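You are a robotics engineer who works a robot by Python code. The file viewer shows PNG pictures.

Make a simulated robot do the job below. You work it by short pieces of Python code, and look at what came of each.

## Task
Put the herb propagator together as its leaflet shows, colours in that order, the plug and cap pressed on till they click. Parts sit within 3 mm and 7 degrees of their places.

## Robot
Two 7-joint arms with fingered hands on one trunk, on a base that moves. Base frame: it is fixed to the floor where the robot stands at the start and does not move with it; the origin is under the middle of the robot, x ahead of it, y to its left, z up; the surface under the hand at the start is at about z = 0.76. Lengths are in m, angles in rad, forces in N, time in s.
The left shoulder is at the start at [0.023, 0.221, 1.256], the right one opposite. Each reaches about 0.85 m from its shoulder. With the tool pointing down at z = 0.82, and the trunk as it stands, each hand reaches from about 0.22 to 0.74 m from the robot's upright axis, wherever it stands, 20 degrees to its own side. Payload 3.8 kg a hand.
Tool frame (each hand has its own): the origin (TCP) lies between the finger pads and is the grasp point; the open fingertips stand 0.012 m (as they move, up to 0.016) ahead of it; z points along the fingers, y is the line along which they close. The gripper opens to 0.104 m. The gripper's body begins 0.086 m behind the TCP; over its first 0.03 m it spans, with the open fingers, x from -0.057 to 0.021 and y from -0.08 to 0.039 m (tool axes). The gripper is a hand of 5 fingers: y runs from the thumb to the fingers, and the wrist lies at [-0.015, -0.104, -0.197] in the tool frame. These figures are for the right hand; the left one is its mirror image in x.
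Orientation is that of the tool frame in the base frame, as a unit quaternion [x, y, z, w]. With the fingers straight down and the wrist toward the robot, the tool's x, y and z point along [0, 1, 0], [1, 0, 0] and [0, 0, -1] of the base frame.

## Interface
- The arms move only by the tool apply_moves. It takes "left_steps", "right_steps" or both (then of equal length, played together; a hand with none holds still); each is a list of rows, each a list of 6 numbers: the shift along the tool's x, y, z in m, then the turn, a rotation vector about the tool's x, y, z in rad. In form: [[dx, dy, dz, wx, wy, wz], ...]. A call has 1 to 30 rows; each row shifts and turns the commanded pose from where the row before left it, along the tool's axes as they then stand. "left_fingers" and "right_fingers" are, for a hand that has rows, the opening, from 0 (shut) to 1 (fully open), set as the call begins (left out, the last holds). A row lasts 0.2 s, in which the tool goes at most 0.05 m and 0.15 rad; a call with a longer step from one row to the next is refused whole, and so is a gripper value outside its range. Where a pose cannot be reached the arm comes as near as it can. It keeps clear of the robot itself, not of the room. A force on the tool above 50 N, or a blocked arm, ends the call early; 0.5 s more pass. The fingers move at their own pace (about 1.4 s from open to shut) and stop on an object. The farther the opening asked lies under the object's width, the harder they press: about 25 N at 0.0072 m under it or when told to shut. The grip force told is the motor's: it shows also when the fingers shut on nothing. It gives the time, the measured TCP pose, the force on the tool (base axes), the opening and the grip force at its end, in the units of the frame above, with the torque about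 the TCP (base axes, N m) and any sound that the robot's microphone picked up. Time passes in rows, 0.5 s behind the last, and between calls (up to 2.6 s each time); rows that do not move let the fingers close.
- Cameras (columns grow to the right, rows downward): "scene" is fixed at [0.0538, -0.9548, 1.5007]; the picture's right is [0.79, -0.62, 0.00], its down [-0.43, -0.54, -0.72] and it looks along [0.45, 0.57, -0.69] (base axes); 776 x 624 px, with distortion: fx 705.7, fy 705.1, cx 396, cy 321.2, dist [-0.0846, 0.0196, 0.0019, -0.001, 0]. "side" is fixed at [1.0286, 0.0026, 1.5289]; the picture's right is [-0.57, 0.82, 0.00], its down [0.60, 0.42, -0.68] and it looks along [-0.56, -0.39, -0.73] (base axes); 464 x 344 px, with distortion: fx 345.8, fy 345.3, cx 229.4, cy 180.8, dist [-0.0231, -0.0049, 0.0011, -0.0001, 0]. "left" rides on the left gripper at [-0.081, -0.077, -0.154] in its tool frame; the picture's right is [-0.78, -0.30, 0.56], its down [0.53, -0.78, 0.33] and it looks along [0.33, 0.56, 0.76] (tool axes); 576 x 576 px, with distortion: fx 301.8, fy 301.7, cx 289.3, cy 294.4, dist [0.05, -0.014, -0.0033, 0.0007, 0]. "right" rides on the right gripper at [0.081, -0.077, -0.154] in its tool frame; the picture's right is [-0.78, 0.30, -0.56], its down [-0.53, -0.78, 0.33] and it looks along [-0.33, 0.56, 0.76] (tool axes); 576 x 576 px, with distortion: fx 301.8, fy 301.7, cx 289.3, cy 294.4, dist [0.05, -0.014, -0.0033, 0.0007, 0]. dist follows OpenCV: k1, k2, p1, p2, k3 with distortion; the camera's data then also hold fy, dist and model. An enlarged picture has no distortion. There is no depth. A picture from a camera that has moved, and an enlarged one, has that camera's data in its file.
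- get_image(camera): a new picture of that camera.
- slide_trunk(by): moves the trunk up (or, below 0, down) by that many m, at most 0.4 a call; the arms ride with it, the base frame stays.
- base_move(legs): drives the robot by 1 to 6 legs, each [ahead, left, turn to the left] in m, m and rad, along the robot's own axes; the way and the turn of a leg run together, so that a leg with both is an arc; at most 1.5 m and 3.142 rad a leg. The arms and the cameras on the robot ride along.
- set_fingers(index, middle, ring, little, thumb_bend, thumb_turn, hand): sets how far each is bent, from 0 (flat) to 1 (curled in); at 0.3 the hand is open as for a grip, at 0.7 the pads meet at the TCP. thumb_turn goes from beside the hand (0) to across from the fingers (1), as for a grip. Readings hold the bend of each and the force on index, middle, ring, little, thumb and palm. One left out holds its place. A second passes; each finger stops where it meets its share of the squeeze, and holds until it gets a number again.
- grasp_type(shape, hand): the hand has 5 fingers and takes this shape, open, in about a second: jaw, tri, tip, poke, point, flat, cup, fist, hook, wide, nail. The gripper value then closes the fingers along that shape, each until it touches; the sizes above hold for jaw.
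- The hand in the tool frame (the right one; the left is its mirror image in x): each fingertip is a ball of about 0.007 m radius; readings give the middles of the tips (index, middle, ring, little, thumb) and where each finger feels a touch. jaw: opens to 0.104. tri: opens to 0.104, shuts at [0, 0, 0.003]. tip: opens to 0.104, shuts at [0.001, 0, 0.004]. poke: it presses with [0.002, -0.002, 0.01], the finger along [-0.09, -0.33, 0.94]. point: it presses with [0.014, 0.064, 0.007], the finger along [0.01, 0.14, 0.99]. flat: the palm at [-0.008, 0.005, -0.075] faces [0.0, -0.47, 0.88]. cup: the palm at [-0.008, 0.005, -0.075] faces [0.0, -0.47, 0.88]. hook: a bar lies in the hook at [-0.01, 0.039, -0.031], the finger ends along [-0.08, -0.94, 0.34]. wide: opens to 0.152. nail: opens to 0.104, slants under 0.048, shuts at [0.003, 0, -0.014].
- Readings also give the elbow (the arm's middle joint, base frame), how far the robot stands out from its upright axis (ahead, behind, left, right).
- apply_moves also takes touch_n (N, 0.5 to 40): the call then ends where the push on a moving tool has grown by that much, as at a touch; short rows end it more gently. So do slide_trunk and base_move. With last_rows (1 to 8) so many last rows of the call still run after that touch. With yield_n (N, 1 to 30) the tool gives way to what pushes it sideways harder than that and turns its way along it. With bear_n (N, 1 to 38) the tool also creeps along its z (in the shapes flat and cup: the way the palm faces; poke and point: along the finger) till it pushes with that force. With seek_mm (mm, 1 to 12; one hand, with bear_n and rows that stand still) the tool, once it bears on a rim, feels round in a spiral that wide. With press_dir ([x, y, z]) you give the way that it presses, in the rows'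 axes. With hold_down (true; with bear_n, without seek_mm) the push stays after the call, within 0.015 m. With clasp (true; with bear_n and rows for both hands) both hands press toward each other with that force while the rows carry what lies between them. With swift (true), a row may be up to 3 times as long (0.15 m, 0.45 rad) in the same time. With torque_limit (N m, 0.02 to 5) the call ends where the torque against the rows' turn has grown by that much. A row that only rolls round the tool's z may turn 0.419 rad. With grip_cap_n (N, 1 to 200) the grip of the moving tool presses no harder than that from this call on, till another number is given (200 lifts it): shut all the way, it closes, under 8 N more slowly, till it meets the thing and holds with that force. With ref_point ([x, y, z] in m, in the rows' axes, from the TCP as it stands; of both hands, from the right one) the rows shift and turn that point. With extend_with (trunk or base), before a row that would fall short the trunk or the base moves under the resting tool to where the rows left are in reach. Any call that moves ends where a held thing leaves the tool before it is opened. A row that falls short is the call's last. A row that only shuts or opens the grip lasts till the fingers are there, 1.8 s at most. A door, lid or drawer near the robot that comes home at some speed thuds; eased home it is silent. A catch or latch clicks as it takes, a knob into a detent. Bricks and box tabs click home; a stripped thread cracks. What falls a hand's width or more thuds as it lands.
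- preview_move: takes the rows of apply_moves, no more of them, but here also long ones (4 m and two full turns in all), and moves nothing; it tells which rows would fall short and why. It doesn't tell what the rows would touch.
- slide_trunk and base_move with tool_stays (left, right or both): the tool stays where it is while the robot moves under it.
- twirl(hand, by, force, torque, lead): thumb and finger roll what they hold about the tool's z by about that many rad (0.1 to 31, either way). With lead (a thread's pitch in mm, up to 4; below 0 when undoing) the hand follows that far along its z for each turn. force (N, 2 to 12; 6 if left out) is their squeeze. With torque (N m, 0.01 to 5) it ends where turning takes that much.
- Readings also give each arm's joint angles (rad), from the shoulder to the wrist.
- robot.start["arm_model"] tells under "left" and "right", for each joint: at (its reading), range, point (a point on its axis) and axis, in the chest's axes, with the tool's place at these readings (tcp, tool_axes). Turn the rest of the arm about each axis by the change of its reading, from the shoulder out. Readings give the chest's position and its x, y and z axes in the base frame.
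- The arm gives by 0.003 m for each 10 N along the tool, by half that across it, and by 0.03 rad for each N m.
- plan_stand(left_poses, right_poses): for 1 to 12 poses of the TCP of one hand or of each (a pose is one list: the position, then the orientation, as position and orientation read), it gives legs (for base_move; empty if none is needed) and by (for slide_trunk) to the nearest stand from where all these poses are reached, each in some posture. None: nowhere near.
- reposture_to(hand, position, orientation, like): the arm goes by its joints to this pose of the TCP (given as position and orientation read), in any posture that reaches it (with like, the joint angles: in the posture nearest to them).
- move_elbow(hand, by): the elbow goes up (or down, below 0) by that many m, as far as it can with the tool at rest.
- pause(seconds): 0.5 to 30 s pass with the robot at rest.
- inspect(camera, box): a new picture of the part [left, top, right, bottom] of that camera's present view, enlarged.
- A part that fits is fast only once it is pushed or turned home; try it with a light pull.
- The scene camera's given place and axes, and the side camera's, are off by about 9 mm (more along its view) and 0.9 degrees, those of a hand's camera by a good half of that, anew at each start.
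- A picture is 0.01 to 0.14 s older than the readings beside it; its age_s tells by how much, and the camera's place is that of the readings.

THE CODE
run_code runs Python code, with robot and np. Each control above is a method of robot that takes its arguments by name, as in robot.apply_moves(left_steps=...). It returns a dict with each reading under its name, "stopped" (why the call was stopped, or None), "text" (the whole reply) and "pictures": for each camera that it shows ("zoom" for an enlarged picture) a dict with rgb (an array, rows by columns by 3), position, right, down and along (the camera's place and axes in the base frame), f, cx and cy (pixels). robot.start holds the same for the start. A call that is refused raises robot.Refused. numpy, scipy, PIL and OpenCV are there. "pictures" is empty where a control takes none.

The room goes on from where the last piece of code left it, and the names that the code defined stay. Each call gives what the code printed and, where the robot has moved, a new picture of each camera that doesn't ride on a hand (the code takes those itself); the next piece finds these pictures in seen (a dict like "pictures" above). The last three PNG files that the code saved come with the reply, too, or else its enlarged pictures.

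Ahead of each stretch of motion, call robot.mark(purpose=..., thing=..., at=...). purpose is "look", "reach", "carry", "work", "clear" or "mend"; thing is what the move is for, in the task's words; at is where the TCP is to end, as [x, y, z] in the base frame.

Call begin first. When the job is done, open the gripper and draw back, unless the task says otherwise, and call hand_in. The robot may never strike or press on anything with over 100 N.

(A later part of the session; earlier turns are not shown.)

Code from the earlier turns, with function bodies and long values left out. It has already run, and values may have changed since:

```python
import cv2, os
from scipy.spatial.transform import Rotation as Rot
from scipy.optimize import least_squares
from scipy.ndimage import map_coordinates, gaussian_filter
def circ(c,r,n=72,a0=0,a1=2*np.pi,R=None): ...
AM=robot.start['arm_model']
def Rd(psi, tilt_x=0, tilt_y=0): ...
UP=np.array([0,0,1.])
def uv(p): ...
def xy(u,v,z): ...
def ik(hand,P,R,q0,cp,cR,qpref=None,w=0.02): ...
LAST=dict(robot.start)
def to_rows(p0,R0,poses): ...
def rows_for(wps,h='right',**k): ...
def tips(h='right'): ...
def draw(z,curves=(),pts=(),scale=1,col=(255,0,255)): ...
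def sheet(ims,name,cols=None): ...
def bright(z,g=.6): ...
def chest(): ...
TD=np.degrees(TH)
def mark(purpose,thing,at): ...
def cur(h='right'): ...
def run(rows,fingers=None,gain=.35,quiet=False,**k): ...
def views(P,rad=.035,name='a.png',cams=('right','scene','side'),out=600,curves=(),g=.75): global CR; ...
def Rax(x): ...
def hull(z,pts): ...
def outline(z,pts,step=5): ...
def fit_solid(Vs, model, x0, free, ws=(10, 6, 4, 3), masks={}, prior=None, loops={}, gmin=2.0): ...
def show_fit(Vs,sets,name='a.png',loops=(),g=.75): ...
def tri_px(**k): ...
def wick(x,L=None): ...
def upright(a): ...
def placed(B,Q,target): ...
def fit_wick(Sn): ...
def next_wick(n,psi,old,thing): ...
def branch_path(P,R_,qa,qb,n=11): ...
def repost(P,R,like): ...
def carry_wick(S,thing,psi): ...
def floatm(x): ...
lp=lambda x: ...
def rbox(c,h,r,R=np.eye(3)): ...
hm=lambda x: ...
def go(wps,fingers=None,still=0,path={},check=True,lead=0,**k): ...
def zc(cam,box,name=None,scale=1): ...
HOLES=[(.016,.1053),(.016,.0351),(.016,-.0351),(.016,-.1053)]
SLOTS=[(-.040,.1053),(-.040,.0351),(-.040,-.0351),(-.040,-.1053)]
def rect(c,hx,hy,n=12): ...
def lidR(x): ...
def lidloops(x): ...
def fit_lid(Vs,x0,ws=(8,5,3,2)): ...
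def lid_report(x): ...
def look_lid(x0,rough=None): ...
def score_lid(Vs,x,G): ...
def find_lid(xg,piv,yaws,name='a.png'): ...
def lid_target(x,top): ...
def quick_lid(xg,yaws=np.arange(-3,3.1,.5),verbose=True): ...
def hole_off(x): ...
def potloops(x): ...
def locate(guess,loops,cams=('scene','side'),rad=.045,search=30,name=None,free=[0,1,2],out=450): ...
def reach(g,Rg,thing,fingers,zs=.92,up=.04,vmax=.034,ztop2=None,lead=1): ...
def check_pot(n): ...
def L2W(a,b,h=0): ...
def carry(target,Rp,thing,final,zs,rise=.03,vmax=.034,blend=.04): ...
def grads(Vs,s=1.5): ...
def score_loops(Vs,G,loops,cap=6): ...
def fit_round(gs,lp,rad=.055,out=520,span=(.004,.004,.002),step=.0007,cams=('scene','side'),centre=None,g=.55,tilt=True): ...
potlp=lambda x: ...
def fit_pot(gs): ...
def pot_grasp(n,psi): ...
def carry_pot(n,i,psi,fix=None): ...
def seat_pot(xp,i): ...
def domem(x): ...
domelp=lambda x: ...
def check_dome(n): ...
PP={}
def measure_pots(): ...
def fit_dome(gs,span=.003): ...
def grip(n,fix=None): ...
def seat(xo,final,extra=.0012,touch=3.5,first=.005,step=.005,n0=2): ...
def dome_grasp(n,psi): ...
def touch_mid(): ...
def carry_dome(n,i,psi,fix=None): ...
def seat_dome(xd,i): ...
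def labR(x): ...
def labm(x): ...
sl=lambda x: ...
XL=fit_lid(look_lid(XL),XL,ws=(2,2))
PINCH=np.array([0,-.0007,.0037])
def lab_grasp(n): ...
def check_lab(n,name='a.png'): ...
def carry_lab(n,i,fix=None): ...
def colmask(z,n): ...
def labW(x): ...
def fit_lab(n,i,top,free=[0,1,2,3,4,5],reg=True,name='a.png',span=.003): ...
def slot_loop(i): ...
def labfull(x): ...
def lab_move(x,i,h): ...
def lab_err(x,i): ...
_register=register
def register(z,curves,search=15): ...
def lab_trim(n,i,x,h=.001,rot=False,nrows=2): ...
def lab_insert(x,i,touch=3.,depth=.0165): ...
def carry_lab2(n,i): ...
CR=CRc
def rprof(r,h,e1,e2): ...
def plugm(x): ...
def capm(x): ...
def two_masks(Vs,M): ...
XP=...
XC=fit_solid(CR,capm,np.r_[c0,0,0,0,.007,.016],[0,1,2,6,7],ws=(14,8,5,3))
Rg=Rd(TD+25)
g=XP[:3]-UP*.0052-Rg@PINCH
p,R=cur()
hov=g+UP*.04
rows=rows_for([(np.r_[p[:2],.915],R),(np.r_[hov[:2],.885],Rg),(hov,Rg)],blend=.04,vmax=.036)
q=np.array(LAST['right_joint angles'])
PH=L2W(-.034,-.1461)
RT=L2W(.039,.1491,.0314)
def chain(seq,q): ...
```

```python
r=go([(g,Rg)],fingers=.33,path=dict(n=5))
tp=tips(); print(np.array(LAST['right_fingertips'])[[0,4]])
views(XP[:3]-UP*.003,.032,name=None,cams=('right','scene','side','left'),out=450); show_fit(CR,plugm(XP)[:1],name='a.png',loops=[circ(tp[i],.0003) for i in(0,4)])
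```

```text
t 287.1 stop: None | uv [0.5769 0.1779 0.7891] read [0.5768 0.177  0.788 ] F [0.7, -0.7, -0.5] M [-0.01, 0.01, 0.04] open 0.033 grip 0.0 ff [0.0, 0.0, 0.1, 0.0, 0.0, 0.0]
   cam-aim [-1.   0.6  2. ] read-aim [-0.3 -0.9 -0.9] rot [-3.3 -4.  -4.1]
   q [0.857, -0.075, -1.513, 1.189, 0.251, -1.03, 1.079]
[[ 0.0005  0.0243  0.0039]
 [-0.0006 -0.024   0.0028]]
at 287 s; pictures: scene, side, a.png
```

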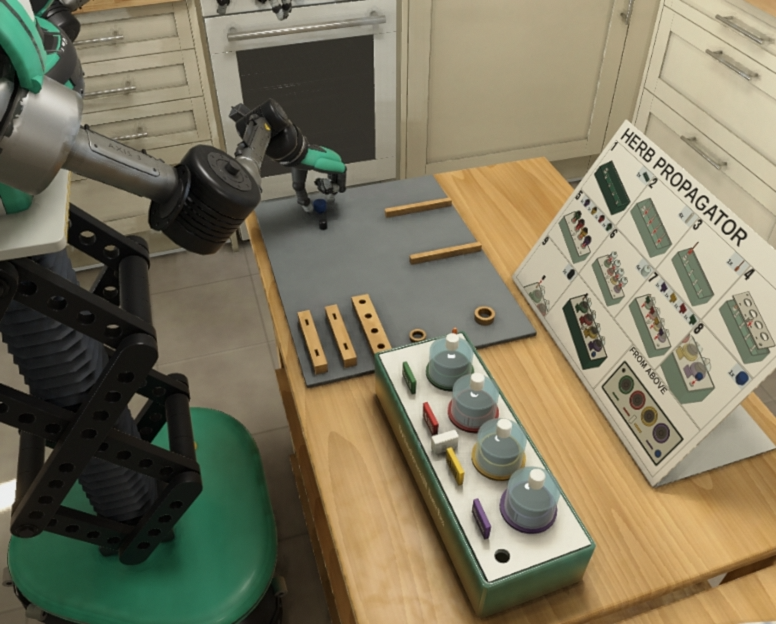

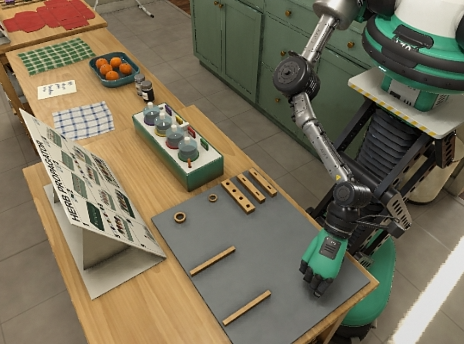

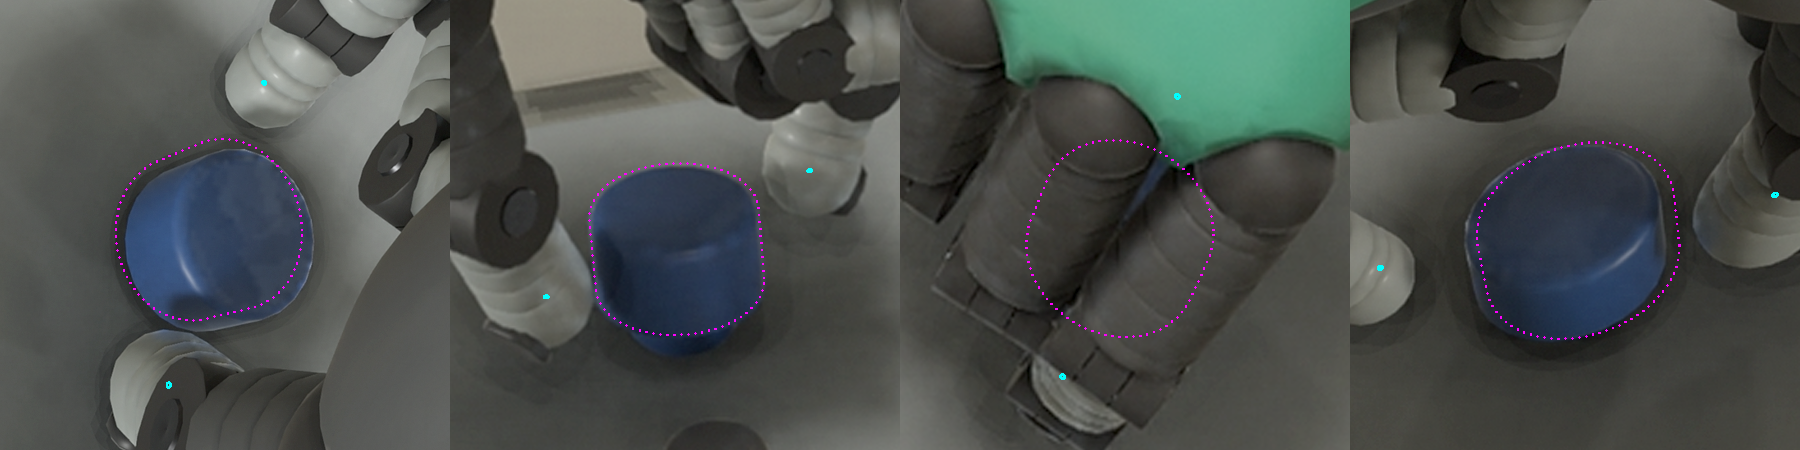

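```python
grip(10)
print(np.array(LAST['right_fingertips'])[[0,4]])
tp=tips()
views(XP[:3]-UP*.003,.032,name=None,cams=('right','scene','left'),out=450); show_fit(CR,plugm(XP)[:1],name='a.png',loops=[circ(tp[i],.0003) for i in(0,4)])
```

```text
t 288.2 stop: None | uv [0.5769 0.1779 0.7891] read [0.5769 0.1767 0.7878] F [0.0, -0.3, -0.1] M [-0.02, 0.01, 0.01] open 0.018 grip 10.0 ff [6.4, 0.0, 0.1, 0.1, 6.6, 0.0]
   extra {'left_mean force': [0.21, -0.12, 0.06], 'right_mean force': [0.29, 0.18, 0.02], 'right_touch': [[-0.0001, 0.0101, 0.004], None, None, None, [-0.0014, -0.0141, 0.0028]]}
[[ 0.0003  0.0141  0.0034]
 [ 0.0005 -0.02    0.0034]]
at 288 s; pictures: scene, side, a.png
```

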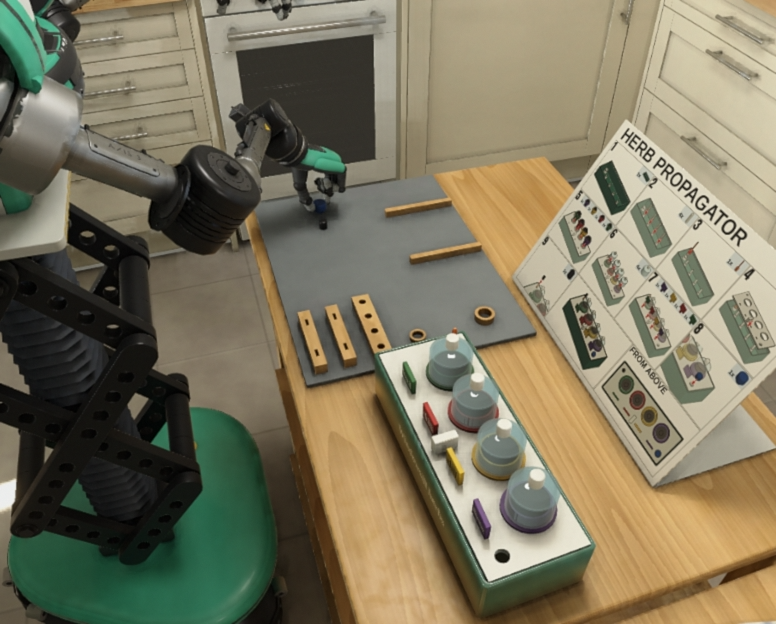

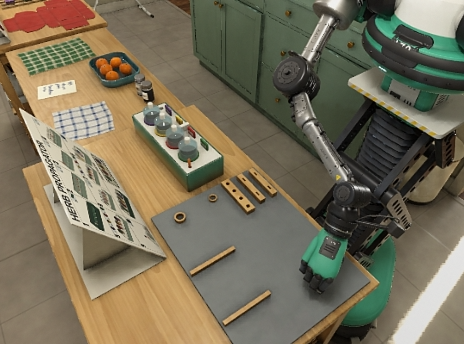

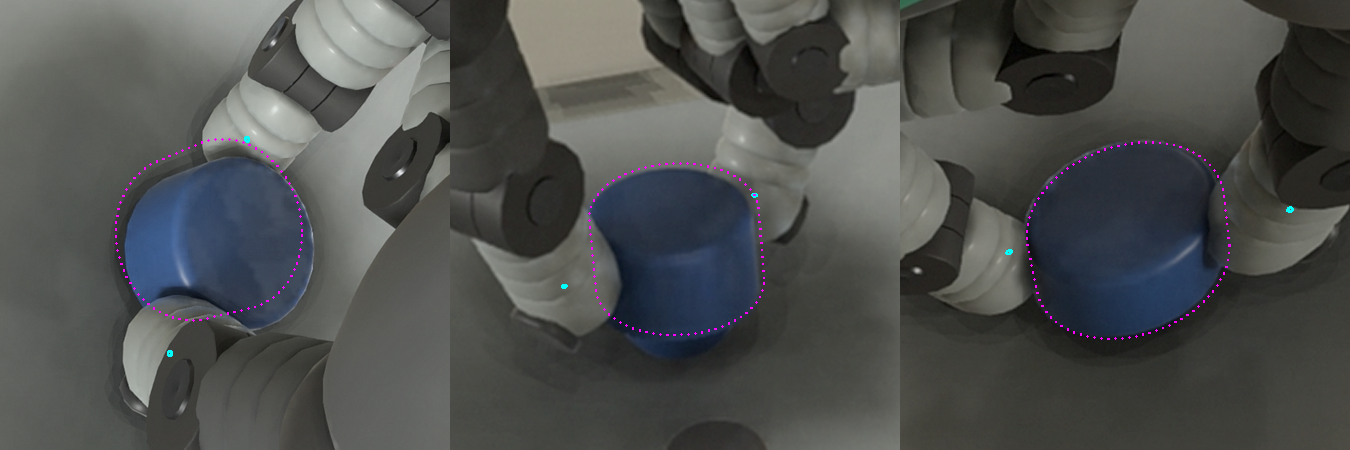

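```python
views(PH,.022,name=None,cams=('scene','side'),out=450)
hl=[circ(PH,.0083)]
for c in CR: _register(dict(CR[c]),hl,10)
ims=[draw(bright(z,.7),hl) for z in CR.values()]
views(RT-UP*.012,.03,name=None,cams=('scene','side'),out=450)
ims+=[draw(bright(z,.7),[circ(RT,.0034),circ(L2W(.039,.1491),.005)]) for z in CR.values()]
sheet(ims,'a.png')
```

```text
register scene [-0.2 -0.9] 1.0
register side [-1.1 -3.4] 0.78
at 288 s; pictures: a.png
```

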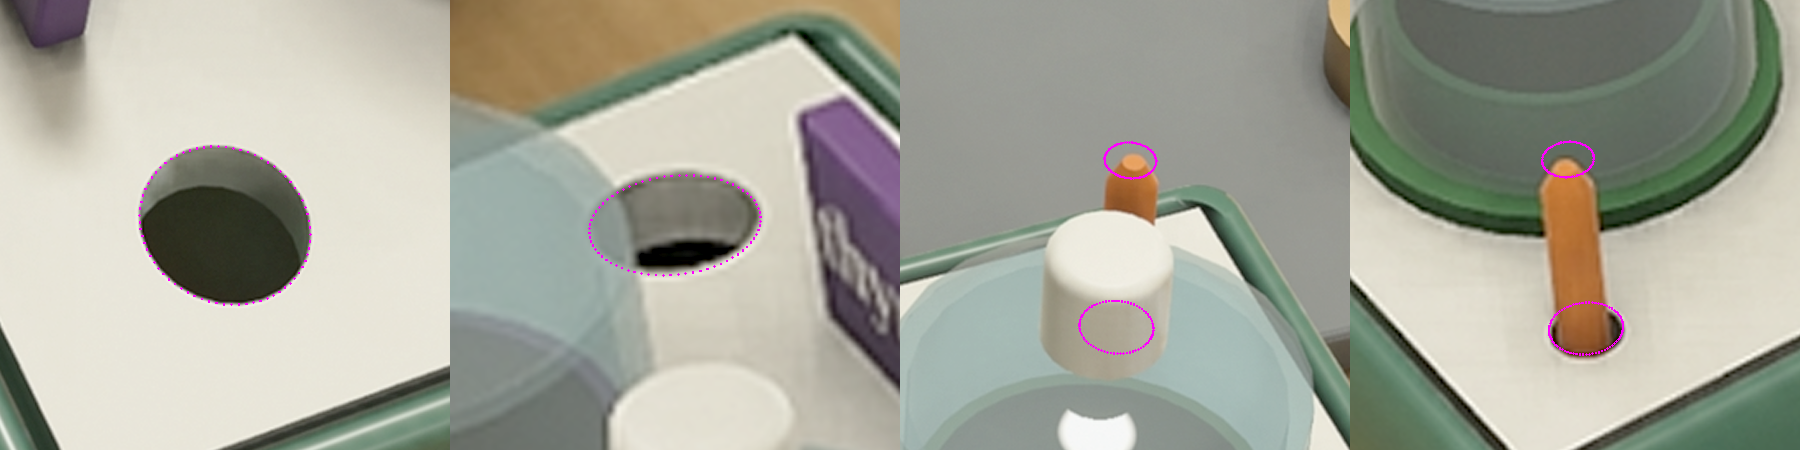

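```python
RT=np.array(tri_px(scene=(1133-900,162),side=(1565-1350,166))); print('rod tip',RT,lidR(XL).T@(RT-L2W(0,0)))
p,R=cur(); B=XP[:3]-R[:,1]*.001
Q=Rot.from_rotvec([0,0,np.radians(-50)]).as_matrix()
PT_top=PH+UP*(.0208+.006)
t,Rp=placed(B,Q,PT_top)
mark('carry','blue plug into its hole',t-UP*.0128)
go([(p+UP*.03,R),(np.r_[p[:2],.90],R),(xy(.56,-.22,.925),Rot.from_rotvec([0,0,np.radians(-28)]).as_matrix()@R),(np.r_[t[:2],.92],Rp),(t,Rp)],path=dict(blend=.04,vmax=.042))
views(PH+UP*.014,.034,name=None,out=560); show_fit(CR,plugm(np.r_[PT_top,XP[3:]]),name='a.png',loops=hl)
```

```text
rod tip [ 0.5201 -0.4859  0.8671] [0.0397 0.1494 0.0306]
t 293.4 stop: None | uv [ 0.5988 -0.5722  0.8605] read [ 0.5995 -0.5728  0.8576] F [-0.7, -0.1, -0.2] M [0.02, -0.01, -0.04] open 0.0183 grip 9.8 ff [9.2, 0.0, 0.2, 0.0, 9.4, 0.0]
   extra {'right_touch': [[-0.0015, 0.0095, 0.0033], None, None, None, [-0.0008, -0.0129, 0.0036]]}
   cam-aim [ 1.  -0.3 -0.7] read-aim [ 1.1 -0.9 -3.7] rot [-2.6  3.7 -4.4]
   q [0.681, 1.468, -1.155, 1.504, 0.946, -0.536, 0.885]
at 293 s; pictures: scene, side, a.png
```

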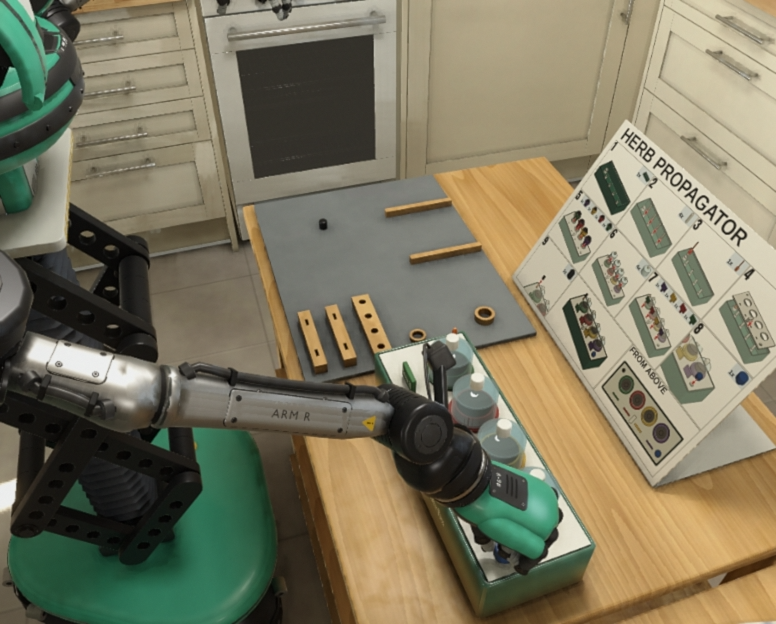

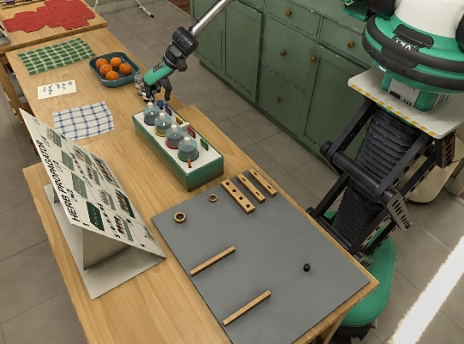

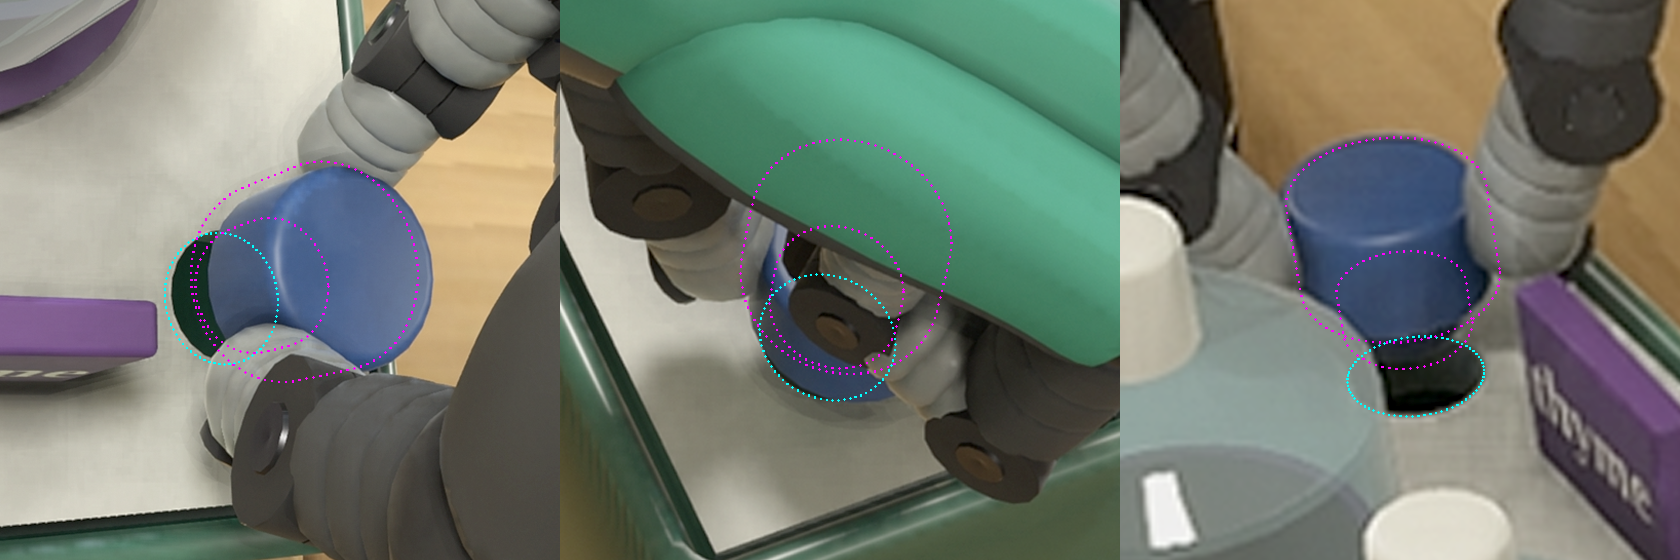

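```python
views(PH+UP*.013,.024,name=None,out=600)
sheet([bright(z,.5) for z in CR.values()] if False else [draw(bright(z,.5),[]) for z in CR.values()],'a.png')
```

```text
at 293 s; pictures: a.png
```

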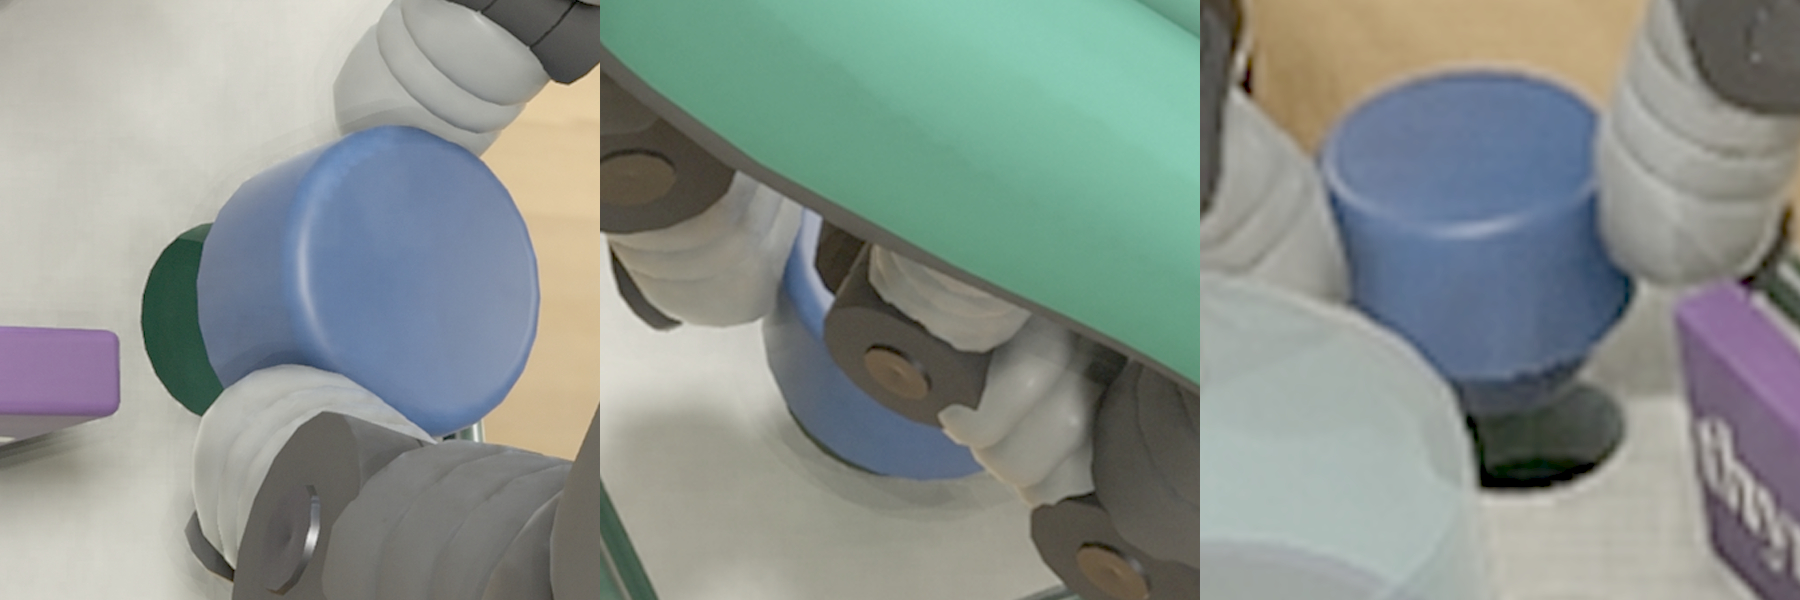

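```python
from scipy.optimize import minimize
def bluemask(z):
    a=z['rgb'].astype(float); return (a[...,2]-a[...,0]>14)&(a[...,2]-a[...,1]>8)
def fit_plug(top,rad=.026,name='a.png',rdelta=None,x0=None,use=('right','scene','side'),free=[0,1,2,3,4]):
    views(top-UP*.013,rad,name=None,out=560)
    for c,d in dict(scene=(-.2,-.9),side=(-1.1,-3.4)).items():
        k=(560/rad)/(450/.022); CR[c]['cx']+=d[0]*k; CR[c]['cy']+=d[1]*k
    z=CR['right']
    if rdelta is None:
        a=z['rgb'].astype(float)
        # hole arc: points where the dark hole meets the pale lid
        dark=(a.sum(2)<150)&(a[...,1]>a[...,2]-2); pale=(a.min(2)>110)
        e=dark&(cv2.dilate(pale.astype(np.uint8),np.ones((5,5),np.uint8))>0); yy,xx=np.nonzero(e); E=np.c_[xx,yy].astype(float)
        hp=circ(PH,.0083,200); v,_,_,n=hull(z,hp); f=lambda d:((E-d)@n.T-(v*n).sum(1)).max(1)+.7
        E=E[np.abs(f(np.zeros(2)))<22]; s=least_squares(f,np.zeros(2),loss='cauchy',f_scale=1.5); rdelta=s.x; print('right reg',rdelta.round(1),len(E),np.mean(np.abs(s.fun)<1.5).round(2))
    z['cx']+=rdelta[0]; z['cy']+=rdelta[1]
    edge={}
    for c in use:
        m=cv2.morphologyEx(bluemask(CR[c]).astype(np.uint8),cv2.MORPH_CLOSE,np.ones((7,7),np.uint8)); m=cv2.morphologyEx(m,cv2.MORPH_OPEN,np.ones((5,5),np.uint8))
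        e=m-cv2.erode(m,np.ones((3,3),np.uint8)); edge[c]=cv2.distanceTransform(1-e,cv2.DIST_L2,3)
    x=np.r_[top,0,0,0,XP[6:]] if x0 is None else x0.copy(); sc=np.array([1e-3]*3+[.04]*2)
    def cost(x,cp):
        M=plugm(x)[0]; r=[]
        for c in use:
            u,_=outline(CR[c],M,6); r.append(np.minimum(map_coordinates(edge[c],[u[:,1],u[:,0]],order=1,mode='nearest'),cp))
        return np.mean(np.concatenate(r))
    for cp in(20,8,4):
        s=minimize(lambda d:cost(np.r_[x[:5]+d*sc,x[5:]],cp),np.zeros(5),method='Nelder-Mead',options=dict(initial_simplex=np.vstack([np.zeros(5),np.eye(5)*cp/12]),maxfev=300,xatol=.02,fatol=.002)); x[:5]+=s.x*sc
    mk=lambda c:(lambda u,j:map_coordinates(edge[c],[u[:,1],u[:,0]],order=1,mode='nearest')<4)
    x=fit_solid({c:bright(CR[c],.7) for c in use},lambda y:plugm(y)[:1],x,free,ws=(4,3,2),masks={c:mk(c) for c in use})
    tip=x[:3]-Rax(x)[:,2]*(x[7]+x[9]); print('stem tip - hole (lid axes, mm)',(lidR(XL).T@(tip-PH)*1000).round(2),'tilt deg',np.degrees(lidR(XL).T@x[3:6]).round(1))
    show_fit(CR,plugm(x),name=name,loops=hl,g=.6); return x
xp=fit_plug(PT_top)
```

```text
right reg [ 8.6 -3.1] 337 0.92
fit: inliers 0.85 190
stem tip - hole (lid axes, mm) [-0.45 -3.29  4.  ] tilt deg [-2.8  0.3  0. ]
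at 293 s; pictures: a.png
```

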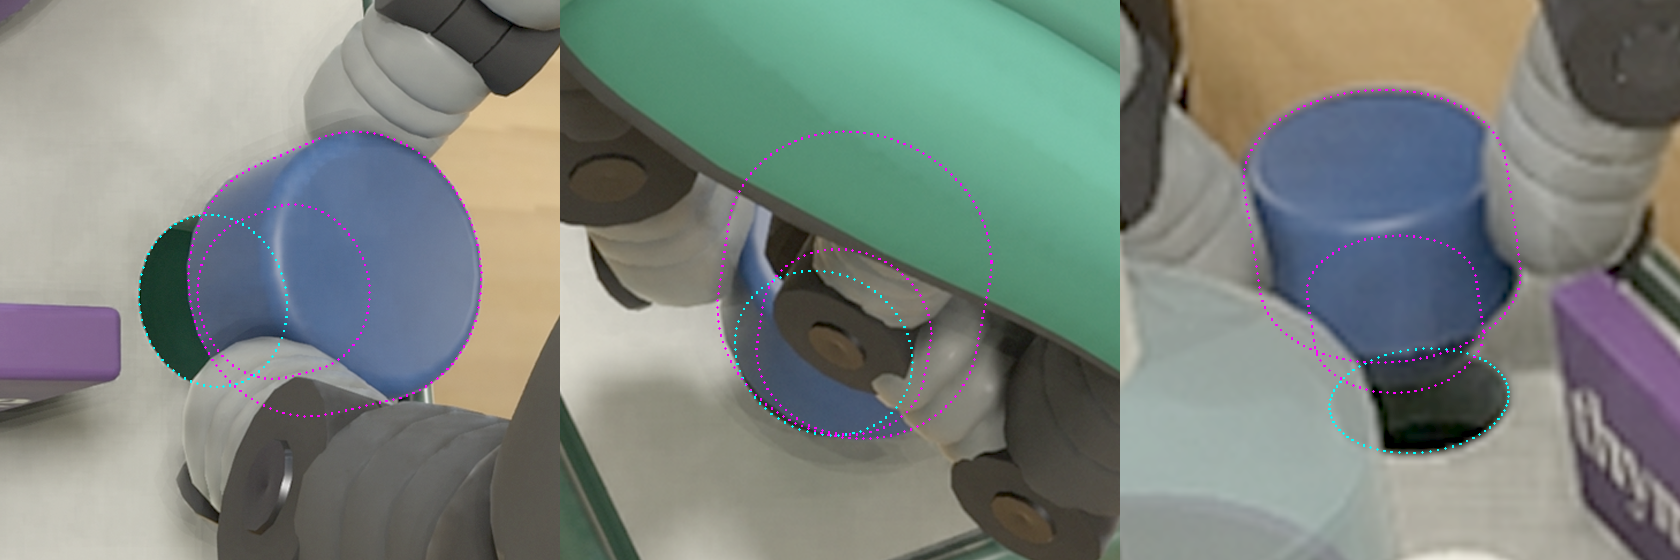

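```python
def plug_move(x,h):
    a=Rax(x)[:,2]; tip=x[:3]-a*(x[7]+x[9]); n_=lidR(XL)[:,2]
    return placed(tip,upright(n_).T@upright(a),PH+n_*h)
pa,Ra=plug_move(xp,.0015)
go([(pa,Ra)],path=dict(n=3))
xp=fit_plug(PH+UP*(.0208+.0015),rdelta=None)
```

```text
t 294.6 stop: None | uv [ 0.5988 -0.5695  0.8578] read [ 0.5989 -0.5682  0.8564] F [-0.8, 0.0, 0.2] M [0.0, 0.02, 0.0] open 0.0183 grip 10.0 ff [9.2, 0.1, 0.1, 0.0, 9.6, 0.0]
   extra {'right_touch': [[-0.0011, 0.0098, 0.0041], None, None, None, [-0.0019, -0.0131, 0.0033]]}
   cam-aim [-0.8  0.4  0.2] read-aim [-0.1  1.7 -1.7] rot [-0.4  0.3 -3.8]
right reg [ 5.1 14.4] 84 0.46
fit: inliers 0.84 176
stem tip - hole (lid axes, mm) [0.16 0.72 2.3 ] tilt deg [ 1.1 -0.7 -0. ]
at 295 s; pictures: scene, side, a.png
```

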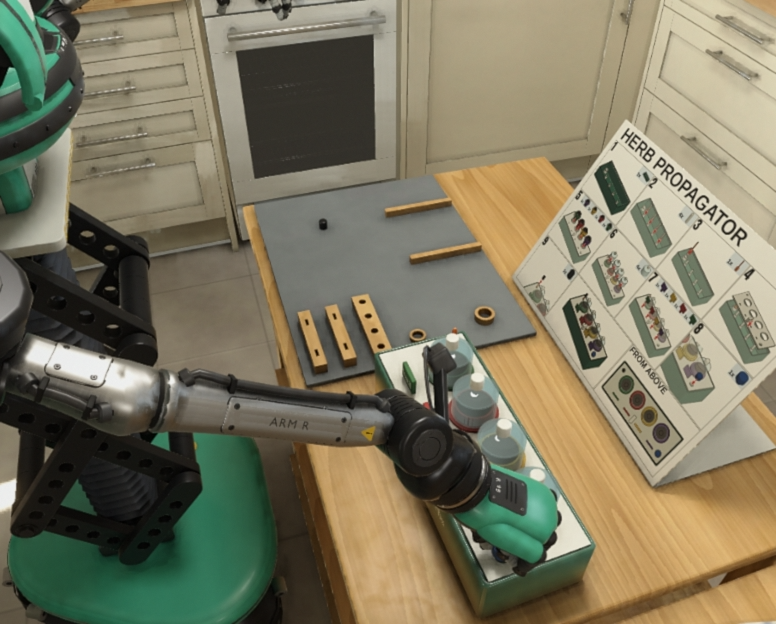

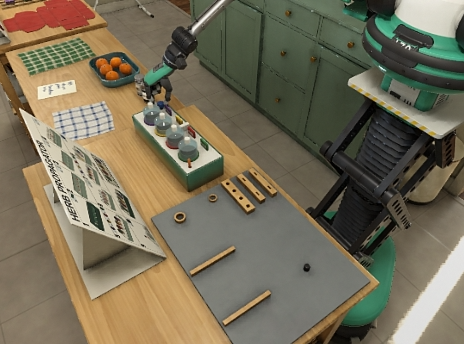

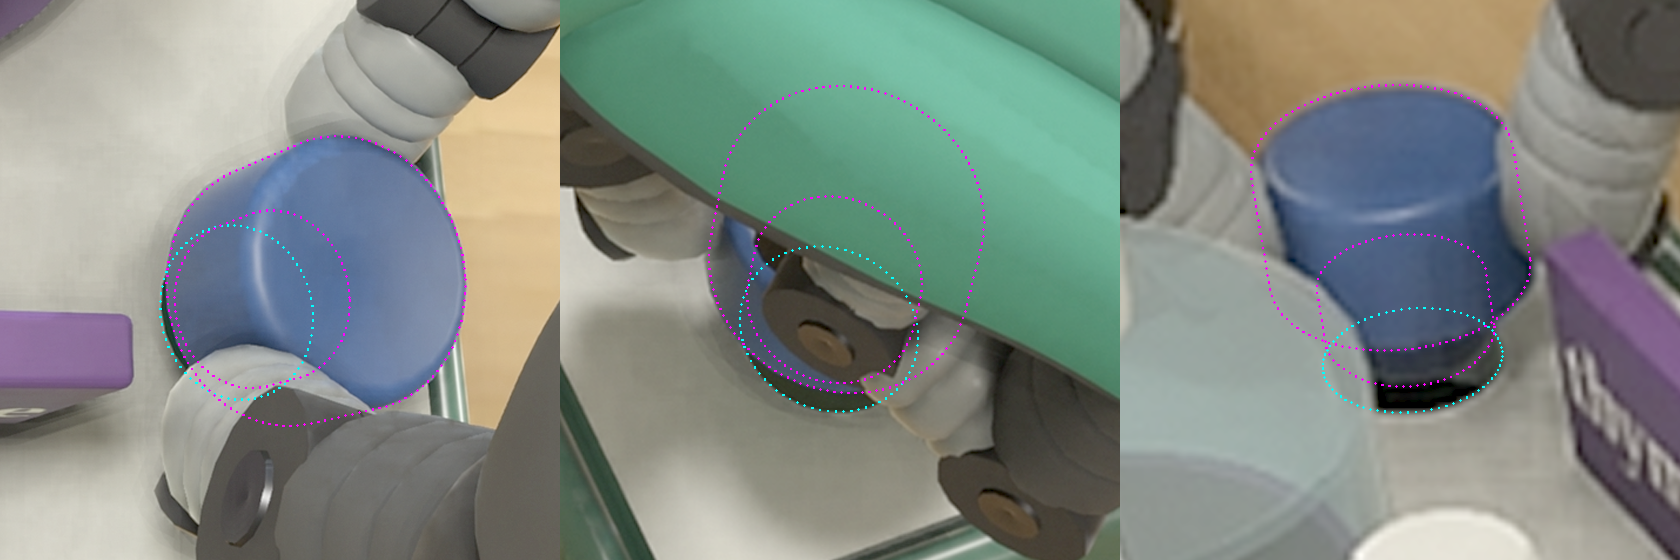

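```python
p,R=cur(); pa=p-lidR(XL)@[-.0001,.0006,.0012]
mark('work','press the blue plug home',pa-UP*.008)
poses=[(pa,R)]+[(pa-UP*.0105*(k+1)/5,R) for k in range(5)]
z0=np.array(LAST['right_position'])[2]
r=run(to_rows(p,R,poses),touch_n=7); print('down mm',(z0-r['right_position'][2])*1000); print(r['text'][:1500])
views(PH+UP*.008,.026,name=None,out=560); show_fit(CR,plugm(np.r_[PH+UP*.014,XP[3:]])[:1],name='a.png',g=.6)
```

```text
t 296.0 stop: None | uv [ 0.5988 -0.5702  0.8514] read [ 0.599  -0.5701  0.8508] F [0.9, -0.2, 6.4] M [-0.02, 0.01, -0.04] open 0.0182 grip 9.9 ff [10.6, 0.0, 0.0, 0.0, 10.5, 0.0]
   extra {'right_touch': [[-0.001, 0.0117, 0.0032], None, None, None, [-0.0014, -0.0126, 0.0022]]}
   cam-aim [-0.3 -0.2  5.8] read-aim [0.  0.  4.7] rot [-1.  -4.7 -2.3]
down mm 5.600000000000049
t: 296.0
left_position: [0.6533, 0.2352, 1.041]
left_orientation: [0.942, 0.335, -0.002, 0.002]
left_contact_force: [-0.1, 0.1, -0.4]
left_moment: [0.02, -0.02, -0.01]
left_opening: 0.104
left_grip_force: 0.1
left_shape: jaw
left_bend: [0.3, 0.3, 0.3, 0.3, 0.3, 0.97]
left_finger forces: [0.0, 0.0, 0.1, 0.0, 0.0, 0.1]
left_fingertips: [[-0.0062, 0.058, 0.0034], [0.0106, 0.059, 0.0035], [0.0281, 0.0596, -0.0002], [0.0429, 0.0567, -0.0198], [0.0003, -0.0587, 0.0022]]
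left_joint angles: [-0.086, 0.829, 0.674, 1.895, 1.309, -1.637, -0.585]
left_elbow: [0.3153, 0.348, 1.0731]
right_position: [0.3614, -0.7438, 0.8508]
right_orientation: [0.926, 0.378, 0.02, -0.015]
right_contact_force: [0.9, -0.2, 6.4]
right_moment: [-0.02, 0.01, -0.04]
right_opening: 0.0182
right_grip_force: 9.9
right_shape: tip
right_bend: [0.64, 1.0, 1.0, 1.0, 0.62, 1.0]
right_finger forces: [10.6, 0.0, 0.0, 0.0, 10.5, 0.0]
right_fingertips: [[0.0005, 0.0157, 0.0034], [-0.0086, -0.0022, -0.0595], [-0.0259, -0.0041, -0.0664], [-0.0366, -0.0049, -0.071], [-0.0011, -0.0179, 0.0018]]
right_touch: [[-0.001, 0.0117, 0.0032], -, -, -, [-0.0014, -0.0126, 0.0022]]
right_joint angles: [0.668, 1.456, -1.161, 1.468, 1.04, -0.48, 0.824]
right_elbow: [0.0212, -0.5631, 1.2178]
right joints allow a turn about the tool's z of: [2.094, 0.0]
trunk travel left (down, up): [-0.331, 0.125]
robot x, y, heading: [0.1375, -0.0596, -0.361]
stands out: [0.493, 0.365, 0.579, 0.627]
chest position: [0.1199, -0.0562, 1.26]
chest axes: [[0.934
at 296 s; pictures: scene, side, a.png
```

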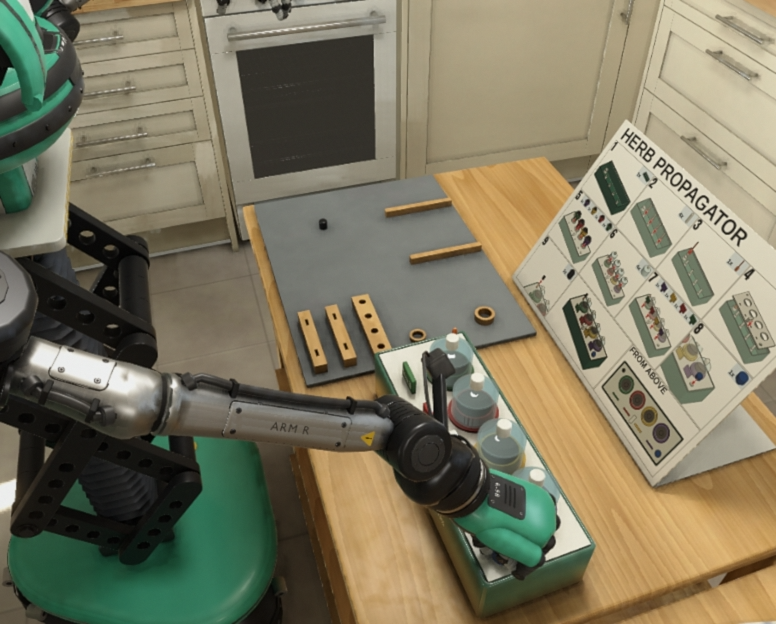

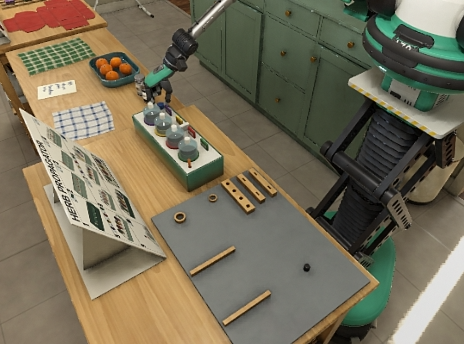

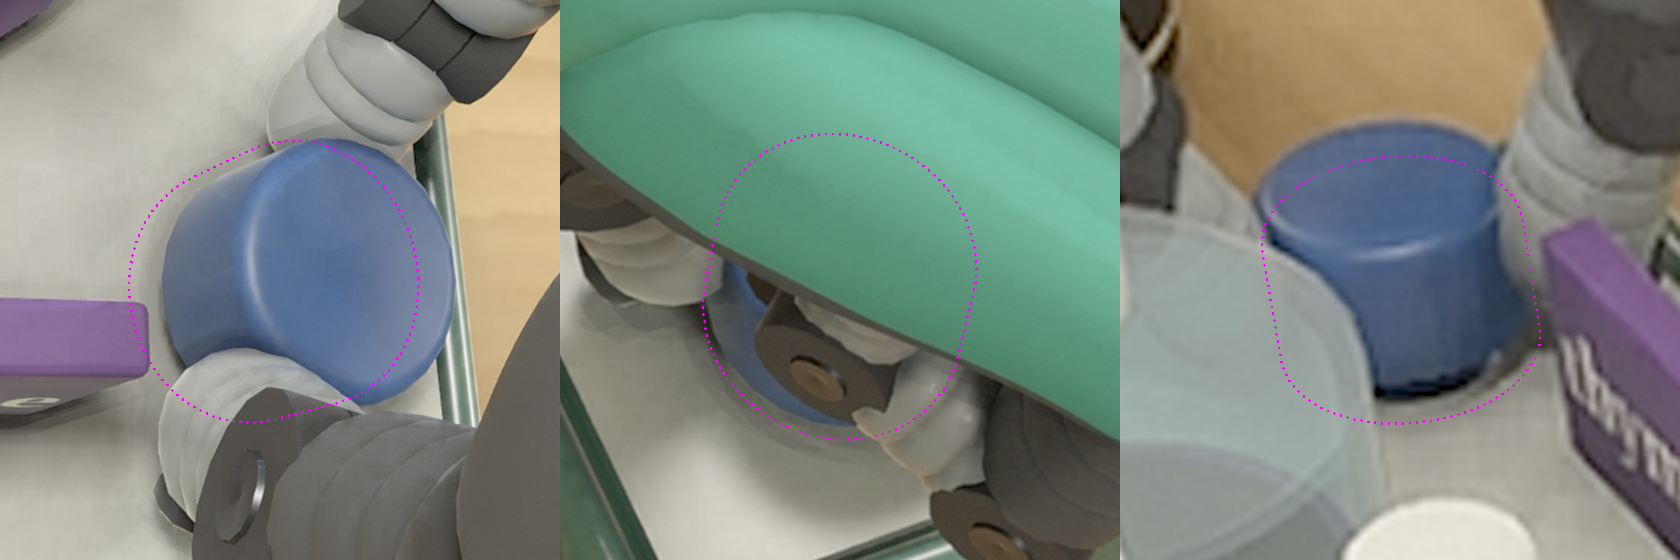

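```python
def sounds(r): return [l for l in r['text'].split('\n') if any(w in l.lower() for w in('sound','click','heard','thud','snap'))]
p,R=cur(); z0=np.array(LAST['right_position'])[2]
poses=[(p-UP*.0018*(k+1),R) for k in range(6)]
r=run(to_rows(p,R,poses),fingers=0,grip_cap_n=15,touch_n=10); print('down mm',(z0-r['right_position'][2])*1000,sounds(r)); print(r['text'][1450:])
views(PH+UP*.008,.026,name=None,out=560); show_fit(CR,plugm(np.r_[PH+UP*.014,XP[3:]])[:1],name='a.png',g=.6)
```

```text
t 297.8 stop: stopped in row 6 (right hand): the force on the tool changed by as much as was asked; the commanded pose now lies on the row's line, as far along as the tool got | uv [ 0.6007 -0.5703  0.8475] read [ 0.6016 -0.5695  0.8465] F [0.2, 1.8, 3.3] M [0.02, 0.01, 0.02] open 0.0168 grip 15.0 ff [12.8, 0.1, 0.1, 0.1, 14.0, 0.1]
   extra {'right_touch': [[0.0, 0.009, 0.003], None, None, None, [-0.0008, -0.0149, 0.0015]], 'heard': 'snap', 'stopped in row 6 (right hand)': "the force on the tool changed by as much as was asked; the commanded pose now lies on the row's line, as far along as the tool got"}
   cam-aim [ 0.9 -1.   7.9] read-aim [2.8 0.8 5.9] rot [ -3.6 -17.1  -2.8]
down mm 4.2999999999999705 ['heard: snap']
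[0.1196, -0.0563, 1.2599]
chest axes: [[0.9347, -0.3529, -0.0424], [0.3532, 0.9355, -0.0006], [0.0399, -0.0145, 0.9991]]
heard: snap
stopped in row 6 (right hand): the force on the tool changed by as much as was asked; the commanded pose now lies on the row's line, as far along as the tool got
at 298 s; pictures: scene, side, a.png
```

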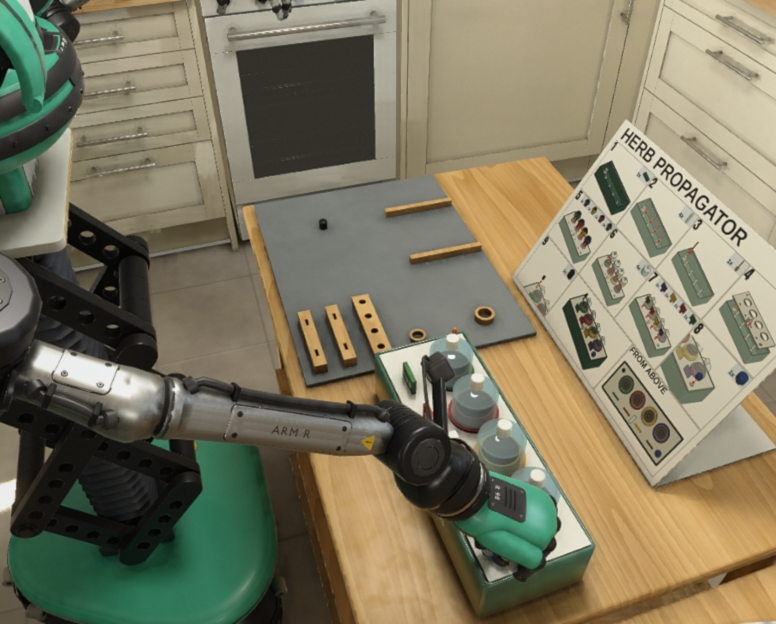

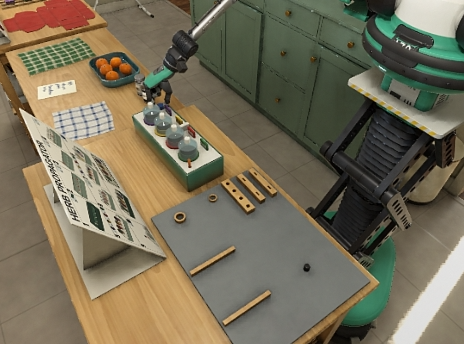

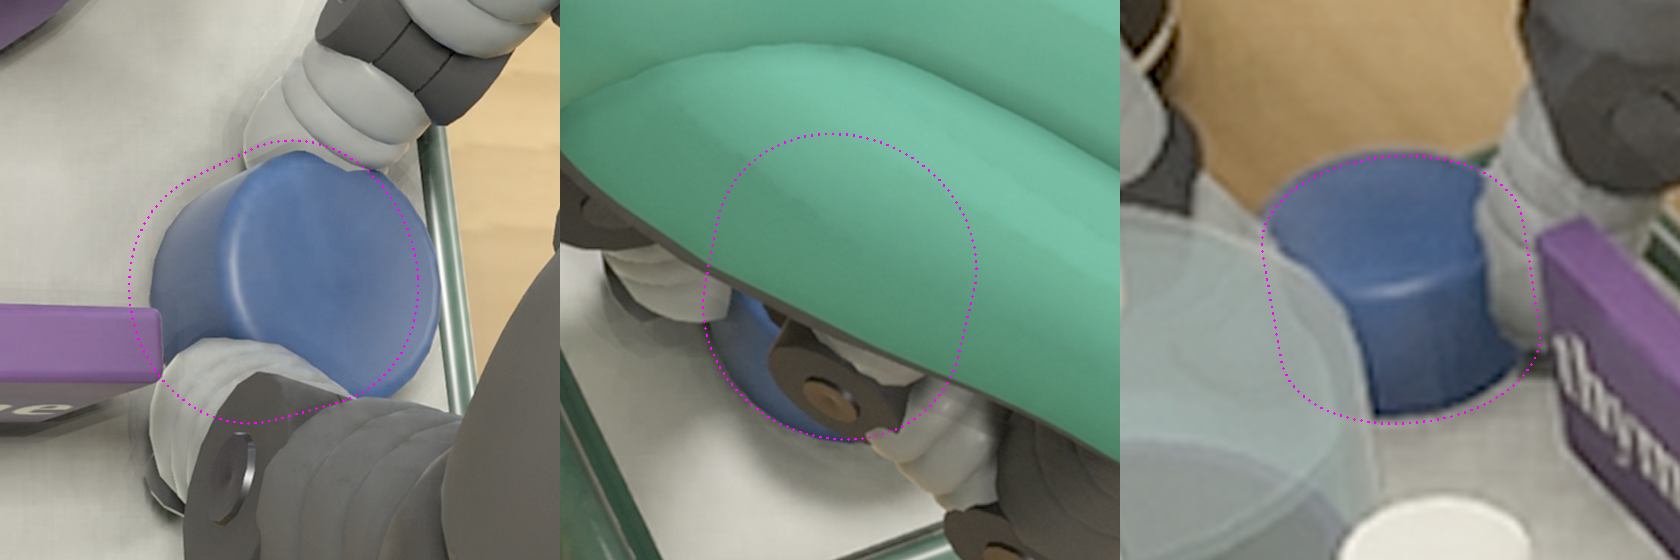

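```python
p,R=cur(); z0=np.array(LAST['right_position'])[2]
mark('work','light pull on the blue plug',p+UP*.002)
r=run(to_rows(p,R,[(p+UP*.0019*(k+1),R) for k in range(2)])+[[0.]*6]*3); print('up mm',(r['right_position'][2]-z0)*1000,sounds(r))
views(PH+UP*.008,.026,name=None,out=560); show_fit(CR,plugm(np.r_[PH+UP*.014,XP[3:]])[:1],name='a.png',g=.6)
```

```text
t 298.9 stop: None | uv [ 0.6003 -0.5705  0.8504] read [ 0.6007 -0.5711  0.8479] F [0.4, 1.8, -2.4] M [-0.02, -0.01, 0.03] open 0.0164 grip 14.9 ff [12.3, 0.0, 0.1, 0.0, 13.3, 0.0]
   extra {'left_mean force': [0.15, 0.17, -0.03], 'right_mean force': [0.56, 1.48, -2.37], 'right_touch': [[0.0006, 0.0088, 0.0031], None, None, None, [-0.0002, -0.0141, 0.0015]]}
   cam-aim [-2.2  0.  -1.9] read-aim [ 0.1 -0.7 -3.4] rot [2.  2.5 0.6]
up mm 1.3999999999999568 []
at 299 s; pictures: scene, side, a.png
```

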